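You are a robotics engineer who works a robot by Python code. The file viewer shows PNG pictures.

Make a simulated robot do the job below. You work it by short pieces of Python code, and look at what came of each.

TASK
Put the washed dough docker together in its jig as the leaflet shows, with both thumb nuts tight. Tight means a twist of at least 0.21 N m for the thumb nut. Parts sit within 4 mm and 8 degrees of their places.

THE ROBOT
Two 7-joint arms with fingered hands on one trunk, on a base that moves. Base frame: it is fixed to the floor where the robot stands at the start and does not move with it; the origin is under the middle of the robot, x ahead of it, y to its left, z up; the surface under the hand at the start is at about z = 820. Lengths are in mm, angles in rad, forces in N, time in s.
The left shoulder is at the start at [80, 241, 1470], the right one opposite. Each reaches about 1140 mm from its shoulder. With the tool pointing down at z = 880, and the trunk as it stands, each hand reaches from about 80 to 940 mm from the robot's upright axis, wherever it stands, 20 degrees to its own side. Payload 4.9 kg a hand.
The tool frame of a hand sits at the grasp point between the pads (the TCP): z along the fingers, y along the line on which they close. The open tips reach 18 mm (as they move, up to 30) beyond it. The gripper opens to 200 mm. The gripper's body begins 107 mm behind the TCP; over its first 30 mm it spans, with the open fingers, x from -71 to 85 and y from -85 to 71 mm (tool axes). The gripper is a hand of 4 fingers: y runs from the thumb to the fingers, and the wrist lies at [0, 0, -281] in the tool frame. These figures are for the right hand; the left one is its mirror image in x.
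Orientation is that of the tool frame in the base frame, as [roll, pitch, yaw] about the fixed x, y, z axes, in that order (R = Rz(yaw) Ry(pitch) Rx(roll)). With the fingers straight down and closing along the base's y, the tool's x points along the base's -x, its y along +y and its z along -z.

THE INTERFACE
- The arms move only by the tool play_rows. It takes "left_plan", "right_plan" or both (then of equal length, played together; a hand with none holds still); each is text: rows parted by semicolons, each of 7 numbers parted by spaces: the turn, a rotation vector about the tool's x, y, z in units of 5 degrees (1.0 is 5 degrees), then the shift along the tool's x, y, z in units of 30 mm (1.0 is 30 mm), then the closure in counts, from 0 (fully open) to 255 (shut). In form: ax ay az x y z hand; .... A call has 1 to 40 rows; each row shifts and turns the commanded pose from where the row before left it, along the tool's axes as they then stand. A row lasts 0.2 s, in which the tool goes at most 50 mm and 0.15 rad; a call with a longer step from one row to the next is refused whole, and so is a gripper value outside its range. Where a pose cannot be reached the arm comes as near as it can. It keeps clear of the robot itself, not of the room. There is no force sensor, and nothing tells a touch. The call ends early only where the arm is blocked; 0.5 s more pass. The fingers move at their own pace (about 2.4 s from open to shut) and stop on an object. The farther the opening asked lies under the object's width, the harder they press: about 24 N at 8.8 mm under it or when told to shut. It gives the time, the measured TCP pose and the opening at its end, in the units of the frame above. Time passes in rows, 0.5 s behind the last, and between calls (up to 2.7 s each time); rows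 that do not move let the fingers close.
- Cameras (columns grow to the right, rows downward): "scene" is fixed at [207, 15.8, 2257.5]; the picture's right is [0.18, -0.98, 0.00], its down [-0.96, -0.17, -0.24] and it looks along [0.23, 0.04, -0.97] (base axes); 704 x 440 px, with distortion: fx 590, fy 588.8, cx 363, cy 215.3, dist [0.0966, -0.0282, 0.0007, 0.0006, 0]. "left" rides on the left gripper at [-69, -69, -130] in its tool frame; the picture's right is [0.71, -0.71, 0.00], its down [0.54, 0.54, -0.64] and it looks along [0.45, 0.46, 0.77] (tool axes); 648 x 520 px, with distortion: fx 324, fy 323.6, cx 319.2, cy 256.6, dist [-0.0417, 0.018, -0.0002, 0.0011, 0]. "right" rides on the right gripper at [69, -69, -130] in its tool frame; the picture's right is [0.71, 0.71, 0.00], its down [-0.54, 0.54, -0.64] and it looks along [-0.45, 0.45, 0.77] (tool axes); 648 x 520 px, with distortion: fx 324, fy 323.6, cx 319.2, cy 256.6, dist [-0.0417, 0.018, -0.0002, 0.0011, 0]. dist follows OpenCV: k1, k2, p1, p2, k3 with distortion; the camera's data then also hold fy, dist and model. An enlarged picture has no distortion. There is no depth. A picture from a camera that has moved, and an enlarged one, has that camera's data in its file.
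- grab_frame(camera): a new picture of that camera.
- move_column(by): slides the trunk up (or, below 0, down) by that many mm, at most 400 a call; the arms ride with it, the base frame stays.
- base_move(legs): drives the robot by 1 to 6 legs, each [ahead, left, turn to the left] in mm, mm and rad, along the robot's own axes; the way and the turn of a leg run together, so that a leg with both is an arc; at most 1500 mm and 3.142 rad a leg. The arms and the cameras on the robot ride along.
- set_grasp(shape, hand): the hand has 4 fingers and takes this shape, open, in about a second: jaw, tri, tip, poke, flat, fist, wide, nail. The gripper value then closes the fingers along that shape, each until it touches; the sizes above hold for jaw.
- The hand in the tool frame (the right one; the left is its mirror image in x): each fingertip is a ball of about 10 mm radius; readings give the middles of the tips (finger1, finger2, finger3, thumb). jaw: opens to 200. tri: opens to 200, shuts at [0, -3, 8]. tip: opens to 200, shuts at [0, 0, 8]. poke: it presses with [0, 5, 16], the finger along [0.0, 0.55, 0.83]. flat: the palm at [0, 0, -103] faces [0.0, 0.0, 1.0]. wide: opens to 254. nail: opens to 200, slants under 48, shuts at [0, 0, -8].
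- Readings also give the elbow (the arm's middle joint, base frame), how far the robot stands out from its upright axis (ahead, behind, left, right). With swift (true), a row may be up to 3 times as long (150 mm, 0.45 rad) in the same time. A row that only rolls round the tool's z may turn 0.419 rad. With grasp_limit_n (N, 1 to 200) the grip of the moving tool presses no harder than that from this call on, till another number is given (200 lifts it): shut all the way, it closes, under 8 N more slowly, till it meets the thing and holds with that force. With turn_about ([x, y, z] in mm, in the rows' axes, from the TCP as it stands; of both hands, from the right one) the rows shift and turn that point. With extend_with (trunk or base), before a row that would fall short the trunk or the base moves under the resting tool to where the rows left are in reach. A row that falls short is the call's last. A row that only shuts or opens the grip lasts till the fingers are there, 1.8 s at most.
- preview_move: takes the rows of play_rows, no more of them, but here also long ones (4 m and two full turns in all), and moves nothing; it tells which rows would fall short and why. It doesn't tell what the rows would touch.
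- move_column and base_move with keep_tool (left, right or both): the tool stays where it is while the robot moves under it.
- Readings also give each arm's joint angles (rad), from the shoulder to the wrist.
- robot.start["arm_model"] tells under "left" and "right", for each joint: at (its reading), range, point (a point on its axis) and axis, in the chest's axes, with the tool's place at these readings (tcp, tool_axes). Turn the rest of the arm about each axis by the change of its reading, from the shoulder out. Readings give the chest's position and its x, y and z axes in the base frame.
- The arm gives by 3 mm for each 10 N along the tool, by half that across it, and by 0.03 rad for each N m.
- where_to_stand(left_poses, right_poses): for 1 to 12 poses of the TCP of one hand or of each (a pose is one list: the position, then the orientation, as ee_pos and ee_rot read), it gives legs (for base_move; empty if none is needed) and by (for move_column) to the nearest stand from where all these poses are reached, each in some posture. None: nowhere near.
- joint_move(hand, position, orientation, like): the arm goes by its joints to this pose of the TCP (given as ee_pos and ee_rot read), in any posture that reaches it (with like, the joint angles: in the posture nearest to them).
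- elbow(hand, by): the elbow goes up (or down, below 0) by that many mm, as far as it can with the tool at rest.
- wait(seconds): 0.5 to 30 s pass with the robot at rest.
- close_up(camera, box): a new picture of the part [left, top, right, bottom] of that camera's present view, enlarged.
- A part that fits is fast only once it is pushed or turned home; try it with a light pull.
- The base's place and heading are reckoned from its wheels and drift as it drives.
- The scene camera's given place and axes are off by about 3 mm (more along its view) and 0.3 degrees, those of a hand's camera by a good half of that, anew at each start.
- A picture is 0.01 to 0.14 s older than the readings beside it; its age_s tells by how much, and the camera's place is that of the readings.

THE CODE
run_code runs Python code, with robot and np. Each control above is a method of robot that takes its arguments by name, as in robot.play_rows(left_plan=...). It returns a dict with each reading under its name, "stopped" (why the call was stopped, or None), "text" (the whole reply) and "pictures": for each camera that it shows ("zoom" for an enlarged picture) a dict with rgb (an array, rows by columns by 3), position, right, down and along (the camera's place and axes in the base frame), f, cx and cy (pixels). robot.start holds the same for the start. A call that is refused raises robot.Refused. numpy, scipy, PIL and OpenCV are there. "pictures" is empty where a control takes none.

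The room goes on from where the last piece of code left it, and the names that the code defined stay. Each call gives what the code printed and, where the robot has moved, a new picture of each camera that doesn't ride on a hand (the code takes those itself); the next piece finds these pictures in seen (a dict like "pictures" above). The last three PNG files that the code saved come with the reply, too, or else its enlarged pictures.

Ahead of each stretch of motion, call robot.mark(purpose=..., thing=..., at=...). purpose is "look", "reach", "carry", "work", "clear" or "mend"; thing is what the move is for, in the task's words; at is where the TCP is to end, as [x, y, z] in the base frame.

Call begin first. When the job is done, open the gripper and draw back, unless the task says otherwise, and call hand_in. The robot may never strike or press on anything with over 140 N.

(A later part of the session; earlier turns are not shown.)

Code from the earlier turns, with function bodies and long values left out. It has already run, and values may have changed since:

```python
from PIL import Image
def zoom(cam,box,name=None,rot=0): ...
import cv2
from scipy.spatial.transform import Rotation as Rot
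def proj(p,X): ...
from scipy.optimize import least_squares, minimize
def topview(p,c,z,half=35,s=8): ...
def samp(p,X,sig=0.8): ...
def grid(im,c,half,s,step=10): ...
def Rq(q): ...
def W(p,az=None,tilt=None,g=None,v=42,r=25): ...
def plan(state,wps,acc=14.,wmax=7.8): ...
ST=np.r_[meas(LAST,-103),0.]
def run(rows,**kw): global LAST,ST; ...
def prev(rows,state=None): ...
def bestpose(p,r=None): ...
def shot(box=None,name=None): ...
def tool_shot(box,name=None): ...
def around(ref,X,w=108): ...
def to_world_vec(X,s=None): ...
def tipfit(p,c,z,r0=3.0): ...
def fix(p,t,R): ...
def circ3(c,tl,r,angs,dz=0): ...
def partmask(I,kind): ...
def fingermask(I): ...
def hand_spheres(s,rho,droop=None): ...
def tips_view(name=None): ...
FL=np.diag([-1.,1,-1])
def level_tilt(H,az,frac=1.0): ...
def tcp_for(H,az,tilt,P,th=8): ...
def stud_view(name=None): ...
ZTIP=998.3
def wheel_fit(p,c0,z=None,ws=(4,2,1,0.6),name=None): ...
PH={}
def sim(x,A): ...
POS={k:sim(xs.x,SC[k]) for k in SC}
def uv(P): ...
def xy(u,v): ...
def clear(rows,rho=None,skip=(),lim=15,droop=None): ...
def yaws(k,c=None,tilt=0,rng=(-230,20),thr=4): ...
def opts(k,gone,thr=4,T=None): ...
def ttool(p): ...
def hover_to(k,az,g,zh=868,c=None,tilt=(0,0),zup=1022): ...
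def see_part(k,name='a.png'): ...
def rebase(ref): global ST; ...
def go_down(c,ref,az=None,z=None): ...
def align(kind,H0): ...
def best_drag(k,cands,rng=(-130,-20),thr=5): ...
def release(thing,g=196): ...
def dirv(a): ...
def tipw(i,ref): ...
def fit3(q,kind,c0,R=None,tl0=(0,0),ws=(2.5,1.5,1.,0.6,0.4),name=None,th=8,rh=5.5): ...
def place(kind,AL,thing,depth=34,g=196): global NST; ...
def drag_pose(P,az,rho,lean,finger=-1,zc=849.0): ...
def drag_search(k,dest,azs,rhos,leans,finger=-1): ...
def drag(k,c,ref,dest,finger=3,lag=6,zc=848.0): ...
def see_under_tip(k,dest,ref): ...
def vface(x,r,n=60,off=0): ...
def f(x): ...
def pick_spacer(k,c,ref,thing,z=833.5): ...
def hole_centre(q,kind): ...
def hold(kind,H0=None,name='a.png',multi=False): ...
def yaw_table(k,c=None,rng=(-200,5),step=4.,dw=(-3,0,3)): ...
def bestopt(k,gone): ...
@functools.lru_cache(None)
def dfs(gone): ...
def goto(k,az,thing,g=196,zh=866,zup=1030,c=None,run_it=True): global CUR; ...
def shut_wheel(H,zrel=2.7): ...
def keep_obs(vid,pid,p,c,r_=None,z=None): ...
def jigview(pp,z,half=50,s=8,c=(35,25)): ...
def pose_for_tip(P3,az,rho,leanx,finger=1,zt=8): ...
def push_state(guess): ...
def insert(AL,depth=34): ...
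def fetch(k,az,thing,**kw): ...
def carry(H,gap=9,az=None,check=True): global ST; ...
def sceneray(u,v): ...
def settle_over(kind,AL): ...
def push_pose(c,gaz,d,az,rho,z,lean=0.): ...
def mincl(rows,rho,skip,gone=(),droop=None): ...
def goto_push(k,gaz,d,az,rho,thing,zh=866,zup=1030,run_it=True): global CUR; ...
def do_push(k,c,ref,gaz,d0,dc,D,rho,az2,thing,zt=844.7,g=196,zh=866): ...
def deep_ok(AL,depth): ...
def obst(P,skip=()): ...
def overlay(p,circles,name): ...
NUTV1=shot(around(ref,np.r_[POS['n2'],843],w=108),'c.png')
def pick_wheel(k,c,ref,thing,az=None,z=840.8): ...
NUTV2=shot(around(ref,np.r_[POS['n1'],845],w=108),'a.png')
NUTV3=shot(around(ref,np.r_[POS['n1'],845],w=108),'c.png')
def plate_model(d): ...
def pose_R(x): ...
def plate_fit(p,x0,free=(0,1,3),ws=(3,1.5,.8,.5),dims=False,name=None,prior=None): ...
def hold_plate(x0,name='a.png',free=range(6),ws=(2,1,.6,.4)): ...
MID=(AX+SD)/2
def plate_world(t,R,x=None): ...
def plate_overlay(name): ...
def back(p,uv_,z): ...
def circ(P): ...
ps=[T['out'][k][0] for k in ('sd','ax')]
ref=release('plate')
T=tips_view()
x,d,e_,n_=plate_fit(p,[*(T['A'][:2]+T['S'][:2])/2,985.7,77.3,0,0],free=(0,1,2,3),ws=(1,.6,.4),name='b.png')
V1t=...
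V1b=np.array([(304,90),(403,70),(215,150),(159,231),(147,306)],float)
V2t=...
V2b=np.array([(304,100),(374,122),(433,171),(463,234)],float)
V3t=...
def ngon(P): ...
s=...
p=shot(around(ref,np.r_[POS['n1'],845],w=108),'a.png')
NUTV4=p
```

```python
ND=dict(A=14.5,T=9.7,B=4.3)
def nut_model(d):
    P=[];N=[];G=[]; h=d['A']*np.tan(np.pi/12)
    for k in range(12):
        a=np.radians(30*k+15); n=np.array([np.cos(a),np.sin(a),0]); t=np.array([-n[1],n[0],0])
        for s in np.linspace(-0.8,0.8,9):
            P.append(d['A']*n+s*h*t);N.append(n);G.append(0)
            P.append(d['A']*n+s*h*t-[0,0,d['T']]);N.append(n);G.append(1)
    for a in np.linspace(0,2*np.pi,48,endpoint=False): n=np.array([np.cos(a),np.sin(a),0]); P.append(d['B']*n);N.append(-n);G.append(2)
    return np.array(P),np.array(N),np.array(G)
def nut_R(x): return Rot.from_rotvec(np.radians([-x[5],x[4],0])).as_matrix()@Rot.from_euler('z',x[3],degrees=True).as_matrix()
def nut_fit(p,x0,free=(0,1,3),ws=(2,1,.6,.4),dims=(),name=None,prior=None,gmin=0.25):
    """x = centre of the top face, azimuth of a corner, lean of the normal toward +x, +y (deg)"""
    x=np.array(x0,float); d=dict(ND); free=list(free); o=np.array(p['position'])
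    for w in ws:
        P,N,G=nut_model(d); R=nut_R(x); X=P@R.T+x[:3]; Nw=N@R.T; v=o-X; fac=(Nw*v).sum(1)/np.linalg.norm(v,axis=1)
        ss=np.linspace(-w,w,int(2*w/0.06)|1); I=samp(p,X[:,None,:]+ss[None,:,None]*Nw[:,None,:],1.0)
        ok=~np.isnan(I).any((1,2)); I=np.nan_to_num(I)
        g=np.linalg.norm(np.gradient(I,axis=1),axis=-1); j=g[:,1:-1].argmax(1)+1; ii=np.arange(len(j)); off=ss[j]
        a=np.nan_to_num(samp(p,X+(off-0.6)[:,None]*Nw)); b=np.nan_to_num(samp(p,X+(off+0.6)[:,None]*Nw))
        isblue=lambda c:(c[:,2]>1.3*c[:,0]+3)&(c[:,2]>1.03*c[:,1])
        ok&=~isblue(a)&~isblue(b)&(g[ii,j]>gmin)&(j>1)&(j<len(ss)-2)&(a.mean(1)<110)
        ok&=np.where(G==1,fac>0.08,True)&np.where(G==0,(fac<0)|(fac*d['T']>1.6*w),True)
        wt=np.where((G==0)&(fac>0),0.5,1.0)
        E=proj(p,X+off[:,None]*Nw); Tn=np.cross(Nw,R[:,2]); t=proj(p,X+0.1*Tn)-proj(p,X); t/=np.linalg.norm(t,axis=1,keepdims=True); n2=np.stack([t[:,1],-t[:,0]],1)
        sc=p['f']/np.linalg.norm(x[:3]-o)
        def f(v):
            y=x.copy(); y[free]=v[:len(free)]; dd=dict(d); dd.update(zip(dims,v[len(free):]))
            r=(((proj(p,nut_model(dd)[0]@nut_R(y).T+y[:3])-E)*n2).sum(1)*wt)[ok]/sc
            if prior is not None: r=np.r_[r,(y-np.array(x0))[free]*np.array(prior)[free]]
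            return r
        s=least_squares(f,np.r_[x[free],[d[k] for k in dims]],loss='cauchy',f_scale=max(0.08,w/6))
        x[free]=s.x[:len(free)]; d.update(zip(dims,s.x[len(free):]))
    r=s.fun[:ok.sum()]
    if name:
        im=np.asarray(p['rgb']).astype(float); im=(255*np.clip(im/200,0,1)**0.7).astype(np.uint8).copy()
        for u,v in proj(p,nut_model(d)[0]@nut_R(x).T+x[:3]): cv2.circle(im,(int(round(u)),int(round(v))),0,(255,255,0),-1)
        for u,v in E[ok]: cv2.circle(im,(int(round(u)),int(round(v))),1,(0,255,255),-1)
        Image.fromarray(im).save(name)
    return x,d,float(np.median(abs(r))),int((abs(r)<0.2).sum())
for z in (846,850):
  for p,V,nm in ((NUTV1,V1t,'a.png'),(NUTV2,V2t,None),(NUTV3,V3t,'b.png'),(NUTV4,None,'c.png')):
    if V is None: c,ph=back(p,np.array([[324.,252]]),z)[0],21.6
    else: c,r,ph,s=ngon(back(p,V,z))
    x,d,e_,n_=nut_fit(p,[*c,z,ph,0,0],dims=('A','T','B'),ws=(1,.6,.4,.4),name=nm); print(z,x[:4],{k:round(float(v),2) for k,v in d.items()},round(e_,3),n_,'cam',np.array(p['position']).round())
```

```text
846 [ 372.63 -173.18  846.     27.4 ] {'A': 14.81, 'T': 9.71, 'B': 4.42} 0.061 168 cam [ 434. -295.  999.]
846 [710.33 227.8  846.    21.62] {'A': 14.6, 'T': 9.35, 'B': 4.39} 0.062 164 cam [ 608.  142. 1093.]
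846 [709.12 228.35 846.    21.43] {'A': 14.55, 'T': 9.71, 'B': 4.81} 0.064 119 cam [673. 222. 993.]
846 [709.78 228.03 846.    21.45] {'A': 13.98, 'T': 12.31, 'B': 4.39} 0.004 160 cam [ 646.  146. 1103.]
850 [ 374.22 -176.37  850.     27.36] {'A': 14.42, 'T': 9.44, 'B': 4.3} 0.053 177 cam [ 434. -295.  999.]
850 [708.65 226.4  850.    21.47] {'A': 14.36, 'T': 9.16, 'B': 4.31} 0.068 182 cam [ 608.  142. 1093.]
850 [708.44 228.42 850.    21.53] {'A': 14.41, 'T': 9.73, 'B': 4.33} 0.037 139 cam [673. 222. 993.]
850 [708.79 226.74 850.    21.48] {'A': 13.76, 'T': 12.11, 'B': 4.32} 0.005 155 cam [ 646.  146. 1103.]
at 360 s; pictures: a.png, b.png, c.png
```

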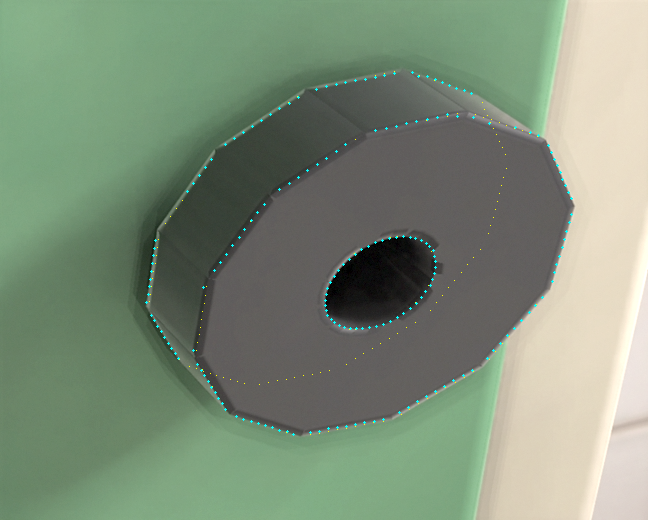

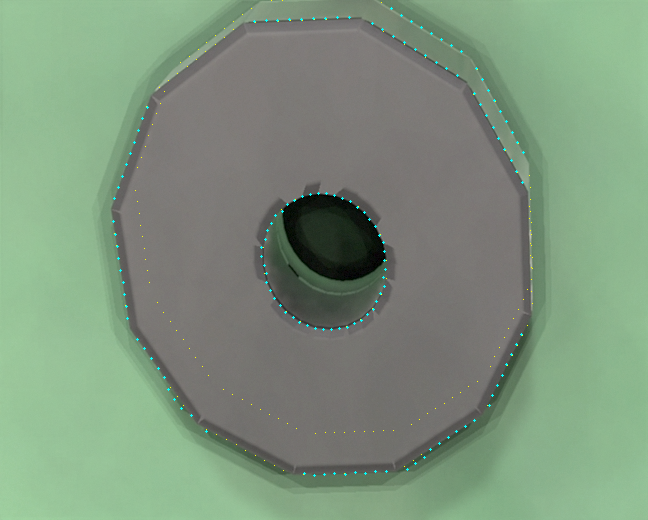

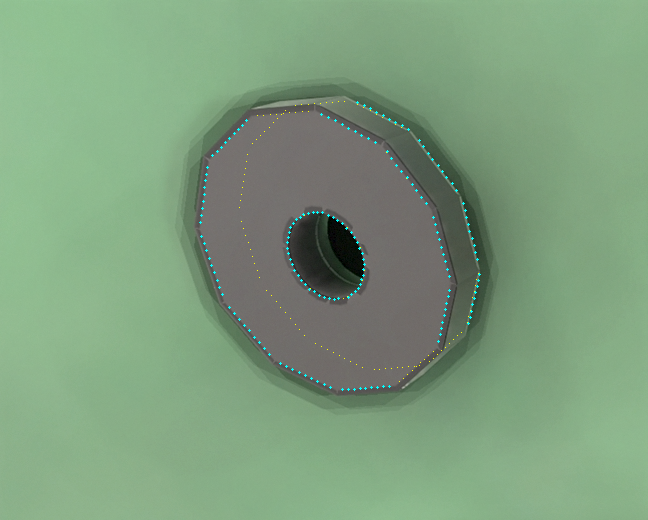

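```python
ND=dict(A=14.42,T=9.5,B=4.32); ZN=849.7
POS['n1']=np.array([709.0,227.2]); POS['n2']=np.array([374.2,-176.3]); PH['n1']=21.5; PH['n2']=27.4
_obst4=obst
def obst(P,skip=()):
    D=_obst4(P,skip); U,Vv=uv(P); Z=P[:,2]
    D['plate']=np.linalg.norm(np.maximum(np.stack([abs(U-26)-40,abs(Vv)-14,abs(Z-981.7)-4],1),0),axis=1)
    return D
CUR='n1'
wps=[W(np.r_[ST[:2],1032],v=24,r=22),W(np.r_[POS['n1'],1022],az=-98.5,v=36)]
rows=plan(ST,wps,acc=10); cl=clear(rows,33,lim=12); pv=prev(rows); print(len(rows),cl,pv)
if min([v[0] for k_,v in cl.items() if v[2]>0]+[9])>=3 and 'every row' in pv:
    robot.mark(purpose='reach',thing='first thumb nut',at=np.r_[POS['n1'],853].tolist())
    run(rows); LAST=robot.set_grasp(shape='jaw',hand='right'); ST[6]=0; print(LAST['right_fingertips'],LAST['right_ee_pos'])
    ref=shot(name='b.png'); p=shot(around(ref,np.r_[POS['n1'],ZN-4],w=108)); x,d,e_,n_=nut_fit(p,[*POS['n1'],ZN,PH['n1'],0,0],name='a.png'); print(x,e_,n_)
    p=zoom('scene',[470,90,580,165],'c.png')
```

```text
9 {'stack': (9.2, 'th', 0), 'plate': (9.9, 'th', 0)} every row is in reach
t=362.5 rows=9 cmd [ 709.   227.2 1022.   -98.5    0.     0.   196. ] err [-0.7  -0.3   2.6  -0.08 -0.05 -0.22] gap 47.2
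  tips [[146.9, 0.7, -13.2], [-0.8, 33.1, -8.0], [-146.5, -0.4, -13.4], [0.0, -33.4, -7.9]] q [0.548, 1.396, -1.731, 1.522, 1.4, -1.398, -0.747]
[[109.8, -0.7, 8.2], [0.4, 108.3, 9.0], [-110.9, -0.6, 8.2], [-0.7, -108.8, 9.1]] [708.0, 227.3, 1024.7]
[709.14 227.12 849.7   21.62   0.     0.  ] 0.070553104564093 152
at 364 s; pictures: scene, b.png, a.png, c.png
```

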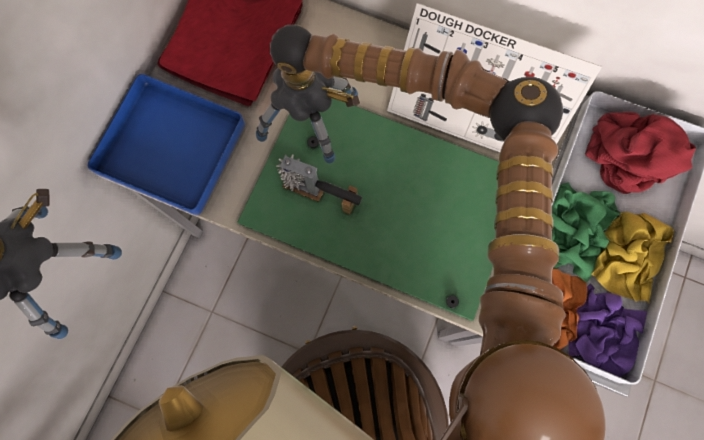

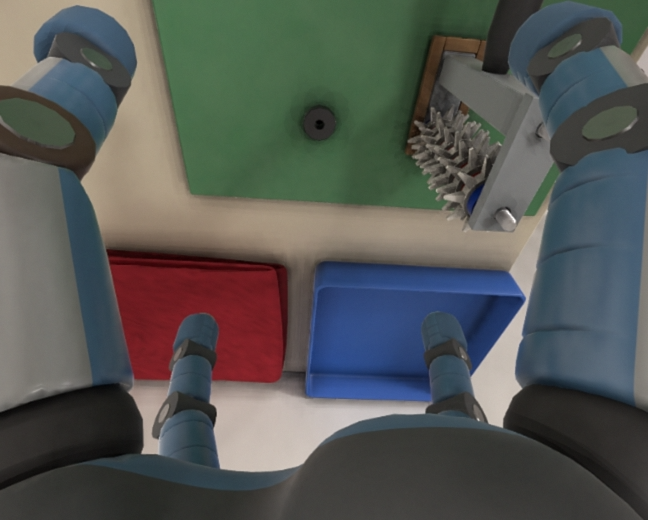

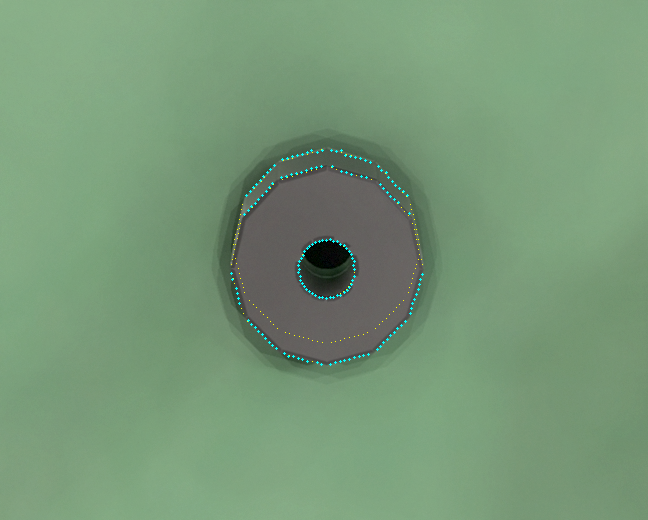

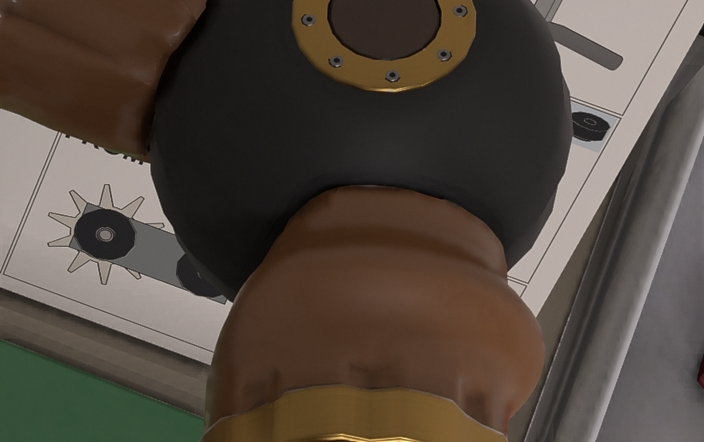

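```python
EB=np.array([1.35,-0.6])   # estimated bias of the hand camera, along and across its azimuth
def bias(az): return EB[0]*dirv(az)+EB[1]*dirv(az+90)
c=x[:2]-0.6*bias(-98.5); POS['n1']=x[:2].copy()
def jaw_clear(rows,rho,skip=(),lim=15):
    best={}
    ch=np.array([[55,-115,15],[np.interp(rho,[24,37,70,110],[72,76,82,86]),-50,14],[np.interp(rho,[24,37,70,110],[49,58,80,101]),-13,12.5],[rho,8,10]])
    P=[];rad=[];lab=[]
    for n,(dx,dy) in dict(f1=(1,0),f2=(0,1),f3=(-1,0),th=(0,-1)).items():
        for a,b in zip(ch[:-1],ch[1:]):
            for t in np.linspace(0,1,9): q=a+(b-a)*t; P.append([q[0]*dx,q[0]*dy,q[1]]);rad.append(q[2]);lab.append(n)
    for z in (-109,-125,-140,-159):
        for rr in (66,45,20):
            for a in np.linspace(0,2*np.pi,48,endpoint=False): P.append([rr*np.cos(a),rr*np.sin(a),z]);rad.append(6);lab.append('body')
    for t in np.linspace(0,1,5): P.append([69-25*t,-69+25*t,-137-15*t]);rad.append(20);lab.append('cam')
    P=np.array(P,float);rad=np.array(rad)
    for i,s in enumerate(np.atleast_2d(rows)):
        for k,d in obst(P@Rq(s[3:6]).T+s[:3],skip).items():
            j=np.argmin(d-rad); val=(d-rad)[j]
            if k not in best or val<best[k][0]: best[k]=(round(float(val),1),lab[j],i)
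    return {k:v for k,v in best.items() if v[0]<lim}
rows=plan(ST,[W(np.r_[c,885],v=24,r=5),W(np.r_[c,855],v=10)],acc=8); rows[:,6]=189
print(len(rows),jaw_clear(rows,110,('n1',),20),jaw_clear(rows,36,('n1',),20),prev(rows))
BOXU=[250,150,390,262]
def hold_nut(x0,name='a.png',free=range(6),ws=(1.5,1,.6,.4),prior=(.02,.02,.02,.01,.02,.02),box=None):
    q=tool_shot(box or BOXU); x,d,e_,n_=nut_fit(q,x0,free=free,ws=ws,name=name,prior=prior); t,R=bestpose(q['raw'])
    print('nut in hand',x,round(e_,3),n_); return dict(x=x,err=e_,N=n_,t=t,R=R,q=q)
def ride(X,t,R): return FL@R.T@(np.asarray(X,float)-t)
run(rows,grasp_limit_n=200); ref=shot(name='b.png')
g0=ride(np.r_[POS['n1'],ZN],ref['t'],ref['R']); print(g0)
HN=hold_nut([*g0,(PH['n1']-(ST[3]+135))%30,0,0],free=(0,1,2,3))
```

```text
11 {'handle': (17.7, 'f1', 5), 'jig': (9.0, 'f1', 10), 'stack': (10.3, 'body', 10)} {'stack': (10.3, 'body', 10)} every row is in reach
t=366.2 rows=11 cmd [709.61 227.86 855.   -98.5    0.     0.   189.  ] err [ 1.59 -0.66  1.2   0.2  -0.13 -0.21] gap 56.6
  tips [[28.2, 0.0, 5.3], [0.6, 27.3, 4.9], [-27.5, -0.6, 5.2], [0.2, -36.5, 5.3]] q [0.466, 1.192, -1.845, 1.265, 1.267, -1.204, -0.843]
[-1.69  0.87 -6.39]
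nut in hand [-2.64 -0.21 -5.92 14.69  0.    0.  ] 0.053 147
at 366 s; pictures: scene, b.png, a.png
```

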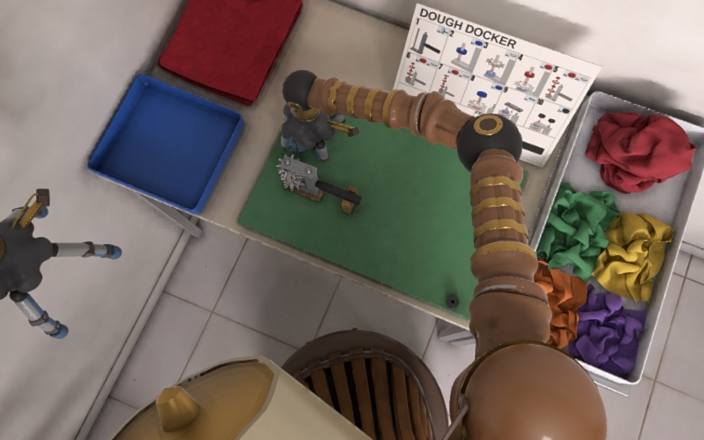

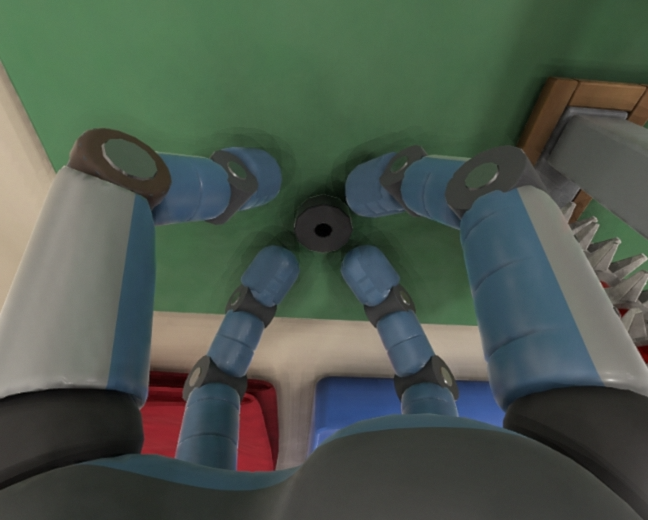

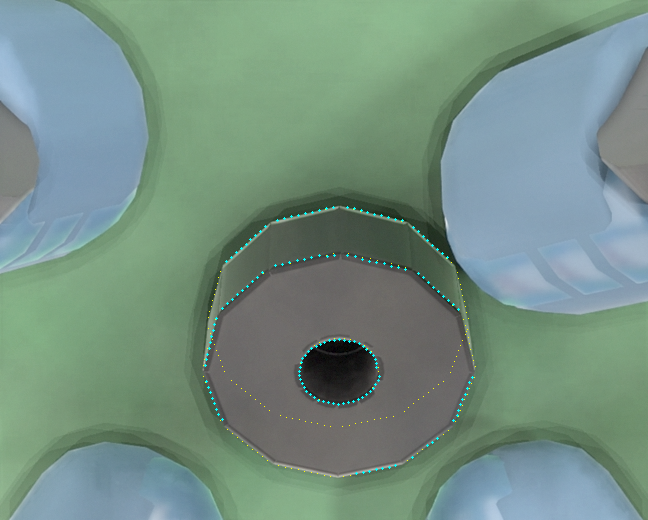

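```python
s1=ST.copy(); s1[:2]+=to_world_vec([-1.6,0.3,0])[:2]; s1[2]-=5.0
s0=0.5*(ST+s1); s2=s1.copy(); s2[6]=255
run([s0,s1,s2,s2,s2],grasp_limit_n=7)
HN=hold_nut([-1,-0.5,-0.7,14.7,0,0],'b.png',ws=(2.5,1.5,1,.6,.4)); print(HN['t'])
```

```text
t=368.0 rows=5 cmd [708.15 227.15 850.   -98.5    0.     0.   255.  ] err [ 1.95 -1.05  1.2   0.2  -0.   -0.19] gap 22.6
  tips [[23.0, -0.7, 8.6], [0.8, 23.1, 8.7], [-23.3, -0.3, 8.9], [0.0, -21.2, 8.5]] q [0.464, 1.185, -1.847, 1.257, 1.264, -1.199, -0.848]
nut in hand [-2.16 -1.04 -0.58 15.32  2.1   0.01] 0.04 103
[709.74 226.1  851.61]
at 368 s; pictures: scene, b.png
```

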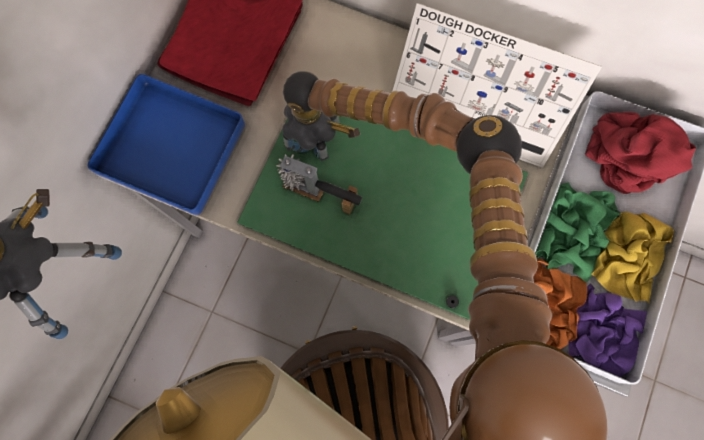

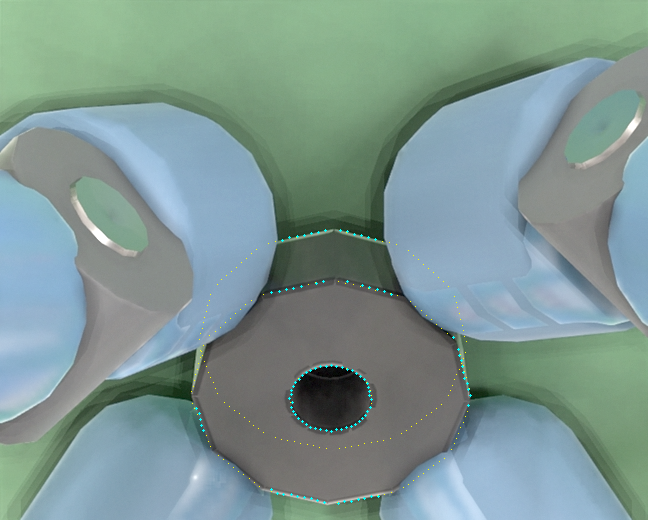

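```python
robot.mark(purpose='carry',thing='first thumb nut onto the axle',at=[601,253,1010])
run([ST+np.r_[0,0,dz,0,0,0,0] for dz in (4,11,19)])
HN=hold_nut(HN['x'],'b.png',ws=(1.5,1,.6,.4))
AXT=np.array([601.2,253.6]); AZ0=20.
if HN['N']>60 and HN['x'][2]>-4:
    ST[:3]=HN['t']; p0=ST[:3].copy(); tg=np.r_[AXT,ZTIP+30+16.6]
    wps=[W(p0+[0,0,22],v=12,r=8),W(np.r_[p0[:2],tg[2]+8],az=-62,v=30,r=50),W(np.r_[tg[:2],tg[2]+14],az=AZ0,v=30,r=10),W(tg,v=9)]
    rows=plan(ST,wps,acc=9); cl=jaw_clear(rows,24,('n1',),15); pv=prev(rows); print(len(rows),cl,pv)
    if min([v[0] for v in cl.values()]+[9])>=5 and 'every row' in pv:
        run(rows); HN=hold_nut(HN['x'],'a.png'); ref=shot(name='c.png'); p=shot(around(ref,np.r_[AXT,ZTIP]),'b.png')
```

```text
t=369.0 rows=3 cmd [708.15 227.15 869.   -98.5    0.     0.   255.  ] err [ 1.75 -0.75  2.    0.2  -0.13 -0.21] gap 23.6
  tips [[20.8, -0.4, 9.0], [0.3, 22.2, 7.7], [-21.7, -1.1, 8.3], [0.7, -21.5, 7.9]] q [0.482, 1.204, -1.834, 1.304, 1.265, -1.227, -0.827]
nut in hand [-1.37 -0.53 -1.41 12.3   1.92  1.63] 0.035 96
20 {'stack': (13.4, 'body', 0)} every row is in reach
t=373.4 rows=20 cmd [ 601.2  253.6 1044.9   20.     0.     0.   255. ] err [-1.   -0.3   0.1  -0.1  -0.27  0.23] gap 23.7
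  tips [[20.7, 0.2, 7.4], [0.3, 22.2, 7.7], [-22.2, 0.3, 8.0], [0.7, -21.5, 7.9]] q [0.487, 1.484, -1.812, 1.749, 1.433, -1.351, -2.525]
nut in hand [-1.76 -1.23 -0.08 11.98 -2.99  5.2 ] 0.034 67
at 373 s; pictures: scene, a.png, c.png, b.png
```

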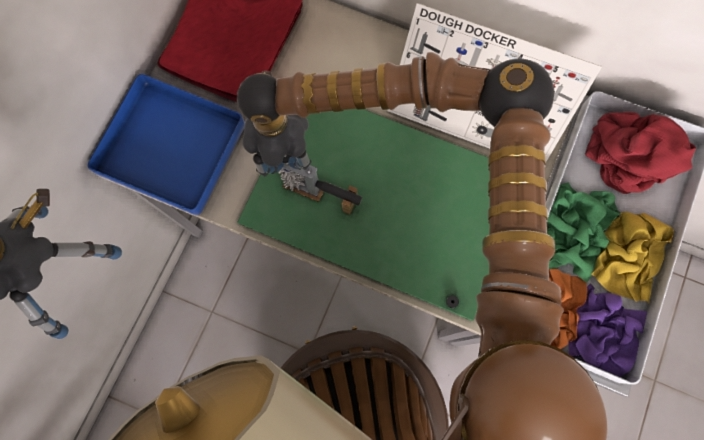

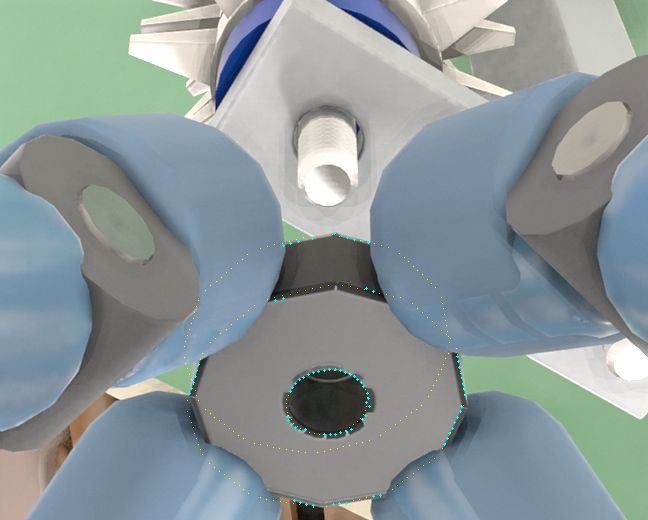

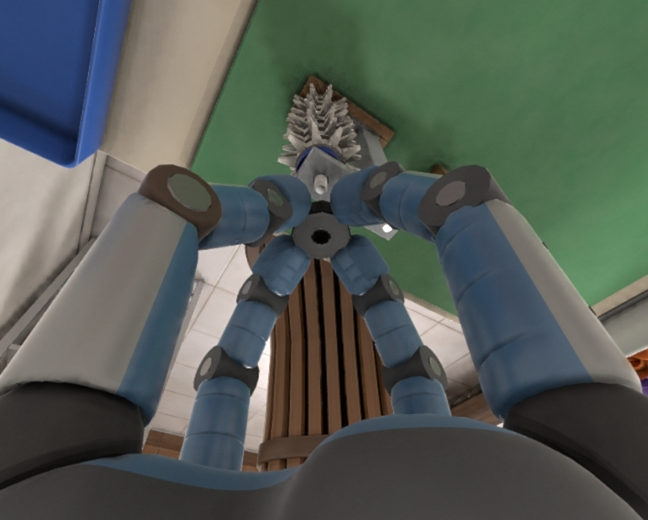

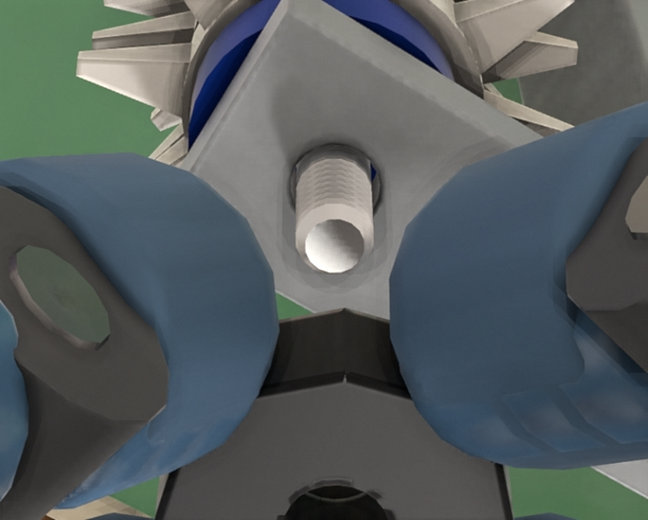

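```python
def pin_view(X,name=None,w=3):
    ref=shot(); p=shot(around(ref,np.r_[X,ZTIP]))
    an=np.linspace(0,2*np.pi,48,endpoint=False)
    g=np.arange(-w,w+.01,0.2); GX,GY=np.meshgrid(g,g); C=np.stack([GX.ravel()+X[0],GY.ravel()+X[1]],1)
    def ring(r): return np.nan_to_num(samp(p,np.stack([C[:,0:1]+r*np.cos(an),C[:,1:2]+r*np.sin(an),np.full((len(C),48),ZTIP)],-1)))
    sc=np.minimum(np.linalg.norm(ring(2.78)-ring(3.2),axis=-1),25).mean(1)-np.minimum(np.linalg.norm(ring(2.78)-ring(2.4),axis=-1),25).mean(1)
    c_,r_,e=tipfit(p,C[sc.argmax()],ZTIP)
    if name:
        tt=topview(p,c_,ZTIP,8,20); cv2.circle(tt,(160,160),int(round(r_*20)),(255,255,0),1); Image.fromarray(tt).save(name)
    return c_,r_,ref
for i in range(2):
    c_,r_,ref=pin_view(AXT,'b.png'); print(c_,r_,ref['t'],'pin in ride frame',ride(np.r_[c_,ZTIP],ref['t'],ref['R']))
q=tool_shot([266,185,374,272]); im=np.asarray(q['rgb']).astype(float); Image.fromarray((255*np.clip(im/170,0,1)**0.8).astype(np.uint8)).resize((1296,1040),Image.BICUBIC).save('a.png')
```

```text
[603.14 253.14] 2.984190363837656 [ 600.3   253.14 1045.27] pin in ride frame [ -2.31  -1.27 -46.98]
[603.14 253.14] 2.9848667317503796 [ 600.3   253.14 1045.27] pin in ride frame [ -2.31  -1.27 -46.98]
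at 373 s; pictures: b.png, a.png
```

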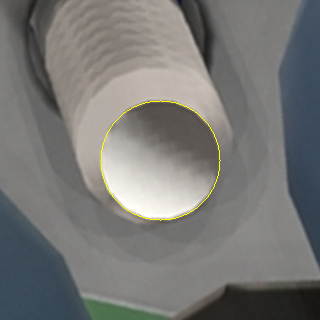

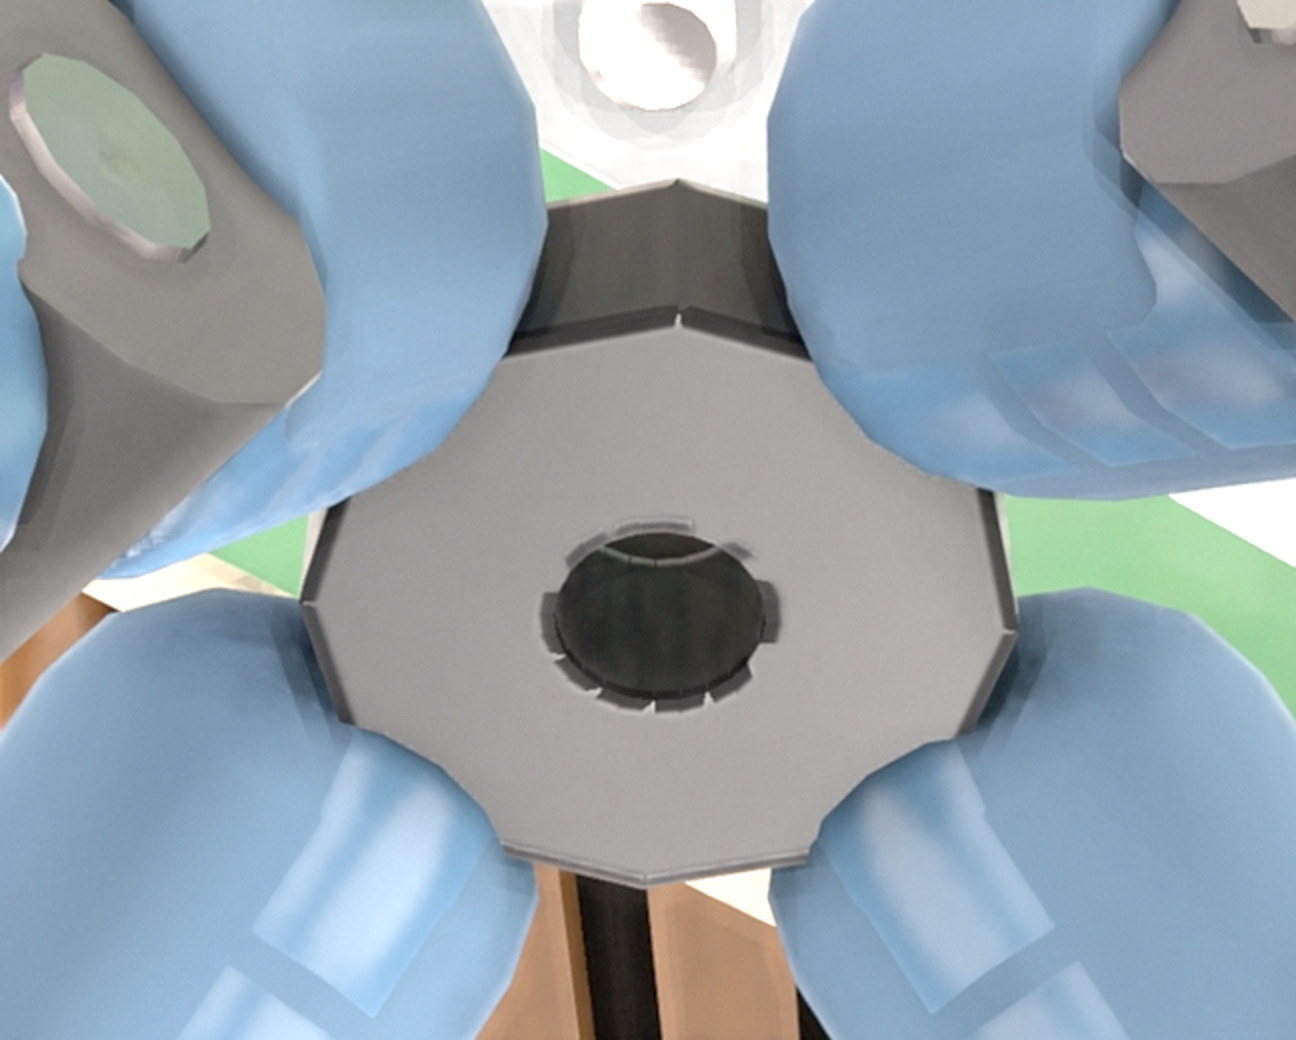

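```python
def nut_corner_fit(q,obs,ids,x0):
    Rr=ND['A']/np.cos(np.pi/12)
    def mod(x): return np.array([[Rr*np.cos(np.radians(30*k)),Rr*np.sin(np.radians(30*k)),-ND['T']*b] for k,b in ids])@nut_R(x).T+x[:3]
    s=least_squares(lambda x:(proj(q,mod(x))-obs).ravel(),x0); return s.x,s.fun
obs=(np.array([(679,308),(678,179),(301,600),(1018,631),(647,887)],float)-0.5)/2
xq,res=nut_corner_fit(q,obs,[(7,0),(7,1),(10,0),(4,0),(1,0)],[-1.4,-.5,-1.4,12.3,0,0]); print(xq,res)
print('bore centre seen',(np.array([660,613.5])-.5)/2,'model',proj(q,xq[:3]+nut_R(xq)@[0,0,0.0]),proj(q,xq[:3]+nut_R(xq)@[0,0,0.4]))
print('underside',xq[:3]+nut_R(xq)@[0,0,-15.7])
```

```text
[-1.09 -0.19 -1.97 12.64  1.04 -0.22] [-0.58 -0.19  0.6   1.28 -0.44 -0.06  1.12 -0.81 -0.71 -0.24]
bore centre seen [329.75 306.5 ] model [330.12 307.07] [330.07 309.99]
underside [ -1.37  -0.13 -17.67]
at 373 s; pictures: none, as the robot has not moved
```

```python
XN=xq.copy(); AXS=c_.copy()   # axle as seen at this heading
PV0=shot(around(ref,np.r_[AXS+10*dirv(20),985.7],w=130)); PT0=topview(PV0,AXS+10*dirv(20),985.7,20,10)
under=ref['t']+ref['R']@FL@(XN[:3]+nut_R(XN)@[0,0,-15.7]); miss=under[:2]-AXS; gap=under[2]-ZTIP; print(miss,gap)
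tg=ST[:3]-np.r_[miss,gap-3]
run(plan(ST,[W(tg+[0,0,9],v=12,r=4),W(tg,v=4)]))
ref=shot(); under=ref['t']+ref['R']@FL@(XN[:3]+nut_R(XN)@[0,0,-15.7]); print('miss',under[:2]-AXS,'gap',under[2]-ZTIP)
p=shot(around(ref,np.r_[AXS+10*dirv(20),985.7],w=130)); PT1=topview(p,AXS+10*dirv(20),985.7,20,10); cc_=AXS+10*dirv(20)
Image.fromarray(np.hstack([grid(PT0,cc_,20,10,5),grid(PT1,cc_,20,10,5)])).save('b.png')
```

```text
[-1.46 -0.53] 29.304145358417827
t=374.7 rows=4 cmd [ 602.66  254.13 1018.6    20.      0.      0.    255.  ] err [-1.96 -0.33  0.8  -0.15 -0.32  0.12] gap 22.9
  tips [[21.1, -0.2, 8.5], [0.3, 22.2, 7.7], [-22.2, -1.6, 9.2], [0.7, -21.5, 7.9]] q [0.482, 1.447, -1.836, 1.723, 1.396, -1.33, -2.534]
miss [-0.74 -0.12] gap 3.0413836740331135
at 375 s; pictures: scene, b.png
```

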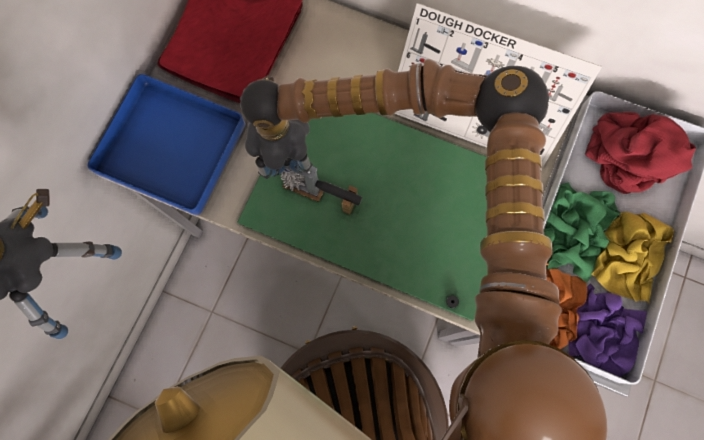

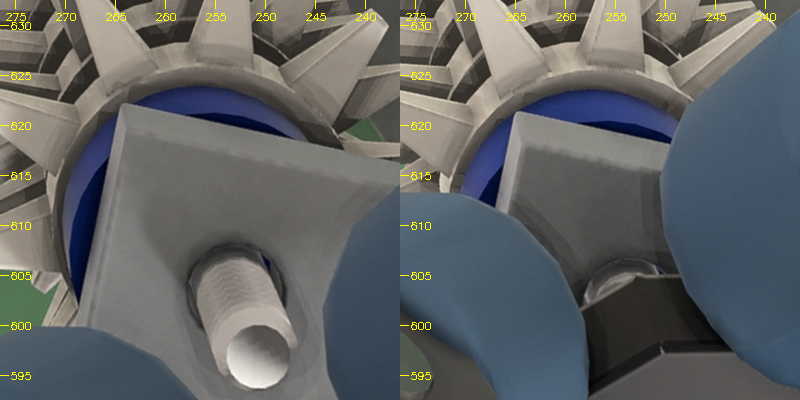

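```python
def pin_rel(name=None):
    """the plate's top seen from the hand, for the hand's true height and place"""
    ref=shot(); cc=AXT+10*dirv(ST[3]); p=shot(around(ref,np.r_[cc,985.7],w=130)); return ref,p
p1=ST[:3]+[-0.2,0.4,0]
run(plan(ST,[W(p1+[0,0,-2],v=2,r=0.7),W(p1+[0,0,-8],v=2)]))
ref,p=pin_rel(); cc_=AXS+10*dirv(20); PT2=topview(p,cc_,985.7,20,10)
Image.fromarray(np.hstack([grid(PT1,cc_,20,10,5),grid(PT2,cc_,20,10,5)])).save('b.png'); print(ref['t'])
def nut_pic(name='a.png',x=None):
    q=tool_shot([256,165,384,268]); im=np.asarray(q['rgb']).astype(float); im=(255*np.clip(im/190,0,1)**0.8).astype(np.uint8).copy()
    if x is not None:
        for u,v in proj(q,nut_model(ND)[0]@nut_R(x).T+x[:3]): cv2.circle(im,(int(round(u)),int(round(v))),0,(255,255,0),-1)
    Image.fromarray(im).save(name); return q
q=nut_pic('a.png',XN)
```

```text
t=376.1 rows=5 cmd [ 602.46  254.53 1010.6    20.      0.      0.    255.  ] err [-0.26  0.17 -1.2  -0.15 -0.22  0.2 ] gap 23.7
  tips [[21.1, -0.2, 8.5], [0.3, 22.2, 7.7], [-21.1, -0.8, 7.9], [0.7, -21.5, 7.9]] q [0.478, 1.435, -1.843, 1.709, 1.386, -1.323, -2.539]
[ 602.24  254.51 1009.84]
at 376 s; pictures: scene, b.png, a.png
```

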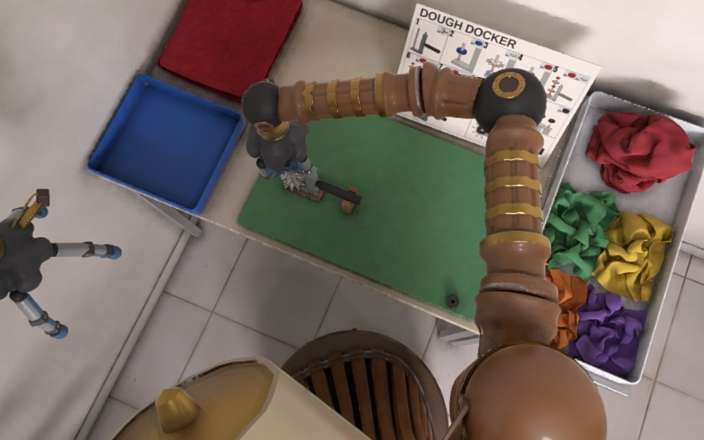

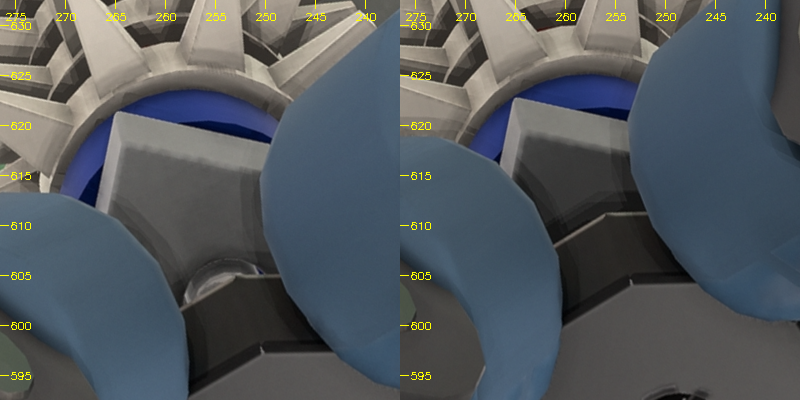

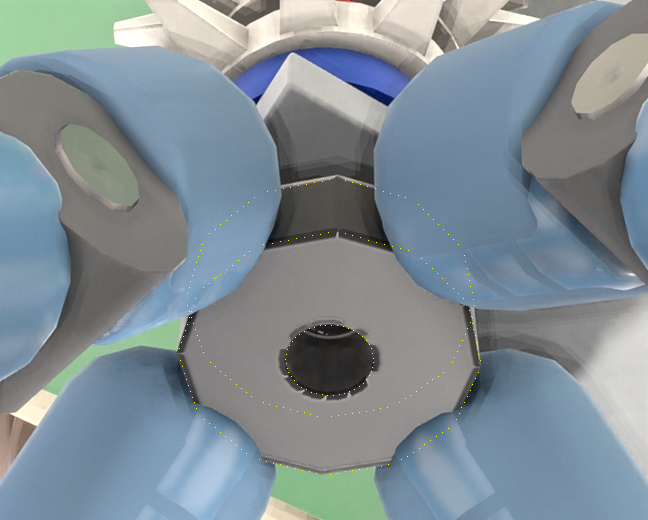

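```python
run(plan(ST,[W(ST[:3]+[0,0,-3.2],v=1.6)]))
ref,p=pin_rel(); PT3=topview(p,cc_,985.7,20,10)
Image.fromarray(np.hstack([grid(PT2,cc_,20,10,5),grid(PT3,cc_,20,10,5)])).save('b.png'); print(ref['t'])
q=nut_pic('a.png',XN)
```

```text
t=376.9 rows=3 cmd [ 602.46  254.53 1007.4    20.      0.      0.    255.  ] err [-1.56  0.77  0.   -0.15 -0.27  0.1 ] gap 23.5
  tips [[21.1, -0.2, 8.5], [0.3, 22.2, 7.7], [-20.5, 0.2, 8.4], [0.7, -21.5, 7.9]] q [0.476, 1.431, -1.845, 1.709, 1.382, -1.321, -2.538]
[ 600.84  254.93 1007.32]
at 377 s; pictures: scene, b.png, a.png
```

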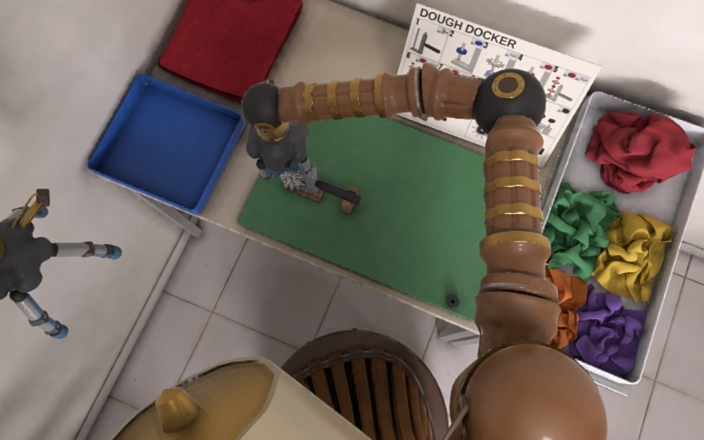

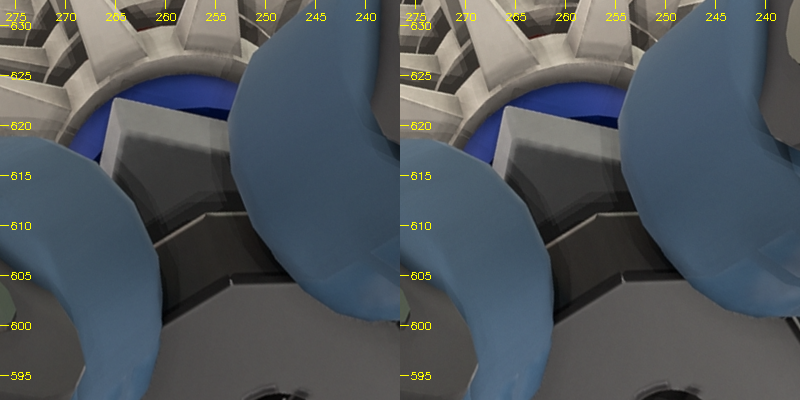

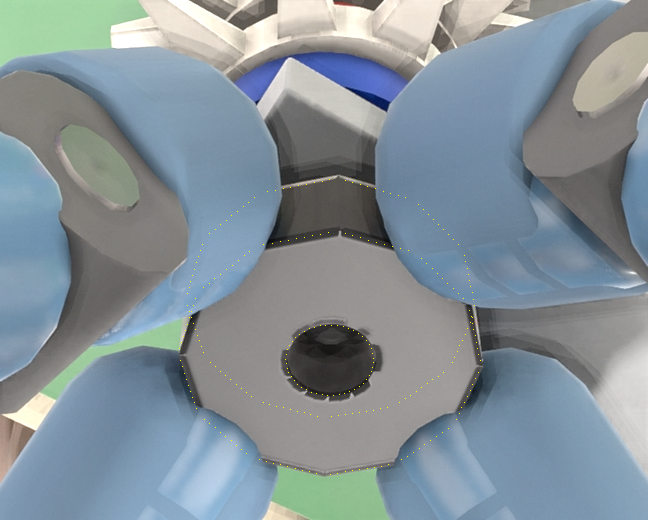

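```python
def roll_rows(s,daz,wmax=22.,acc=9.):
    n=2
    while True:
        k=np.arange(n); v=np.minimum(np.minimum((k+1)*acc,(n-k)*acc),wmax)
        if v.sum()>=abs(daz): break
        n+=1
    a=np.cumsum(v)/v.sum()*daz; rows=np.repeat(np.array(s,float)[None],n,0); rows[:,3]+=a; return rows
rows=roll_rows(ST,-120,wmax=16); print(len(rows),jaw_clear(rows,22,('n1',),12),prev(rows))
robot.mark(purpose='work',thing='first thumb nut, screwed down',at=ST[:3].tolist())
run(rows); ref=shot(name='b.png'); print(ref['t']); q=nut_pic('a.png',XN)
```

```text
9 {'axle': (5.3, 'f2', 1), 'stud': (6.7, 'f1', 5), 'stack': (11.7, 'f1', 8), 'plate': (3.7, 'f1', 8)} every row is in reach
t=379.0 rows=9 cmd [ 602.46  254.53 1007.4  -100.      0.      0.    255.  ] err [-1.96 -0.83 -1.1  -0.24 -0.24 -0.06] gap 23.4
  tips [[20.9, -0.5, 8.5], [0.3, 22.2, 7.7], [-21.9, -0.6, 8.3], [0.7, -21.5, 7.9]] q [0.508, 1.307, -1.724, 1.717, 1.278, -1.461, -0.475]
[ 600.65  253.86 1006.98]
at 379 s; pictures: scene, b.png, a.png
```

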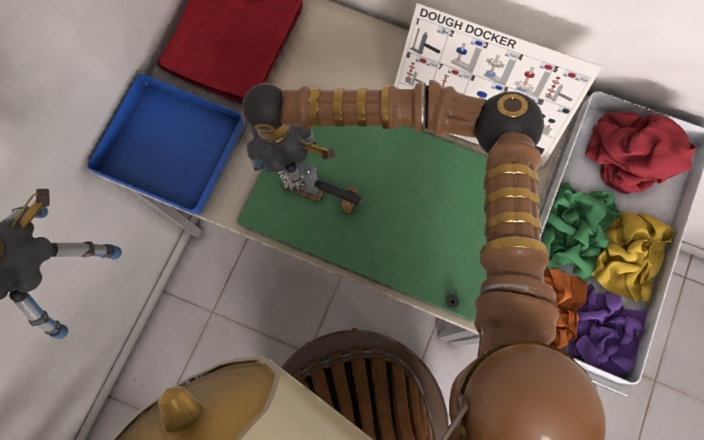

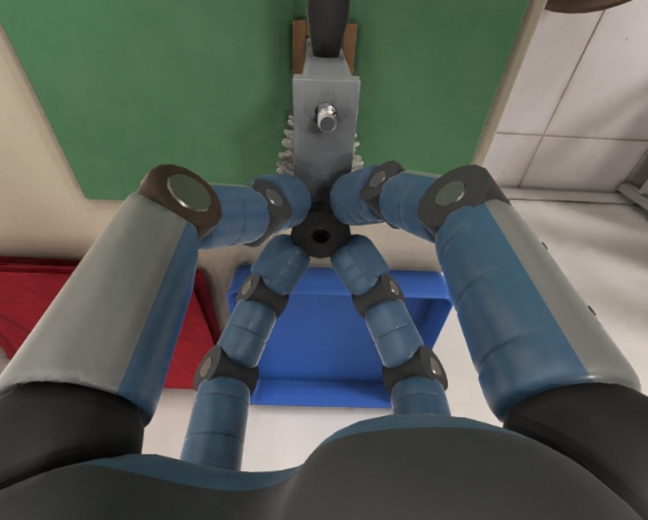

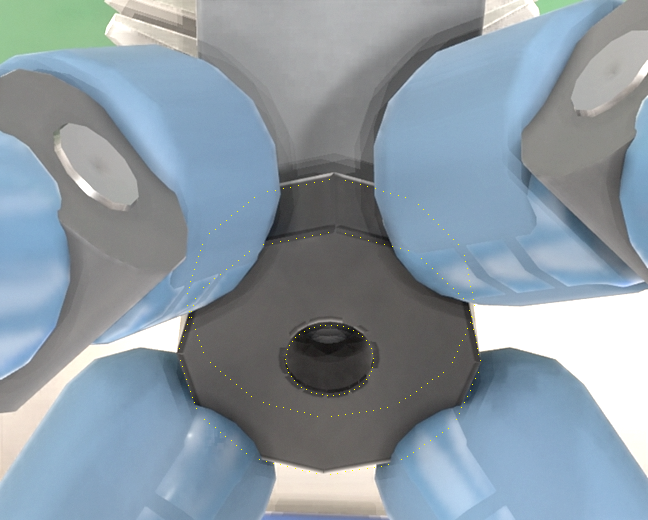

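```python
def bore_pic(X=None,sc=4):
    q=tool_shot([266,192,374,279]); im=np.asarray(q['rgb']).astype(float); u,v=proj(q,XN[:3] if X is None else X); u,v=int(u),int(v)
    cr=im[max(v-70,0):v+70,u-80:u+80]; cr=255*np.clip(cr/110,0,1)**0.7
    return q,np.asarray(Image.fromarray(cr.astype(np.uint8)).resize((480,420),Image.BICUBIC))
q0,B0=bore_pic()
rows=roll_rows(ST,-180,wmax=20); print(len(rows),jaw_clear(rows,22,('n1',),8),prev(rows))
run(rows); ref=shot(name='c.png'); print(ref['t']); q=nut_pic('a.png',XN); q1,B1=bore_pic(); Image.fromarray(np.hstack([B0,B1])).save('b.png')
```

```text
11 {'axle': (5.4, 'f3', 10), 'stud': (6.7, 'f3', 7), 'plate': (3.7, 'f3', 10)} every row is in reach
t=381.7 rows=11 cmd [ 602.46  254.53 1007.4  -280.      0.      0.    255.  ] err [ 0.24 -0.33 -0.5   0.01 -0.25 -0.14] gap 23.7
  tips [[20.5, -0.8, 7.4], [0.3, 22.2, 7.7], [-21.9, -0.6, 8.3], [0.7, -21.5, 7.9]] q [0.503, 0.955, -1.388, 1.712, 0.962, -1.798, 2.496]
[ 602.15  254.45 1006.95]
at 382 s; pictures: scene, c.png, a.png, b.png
```

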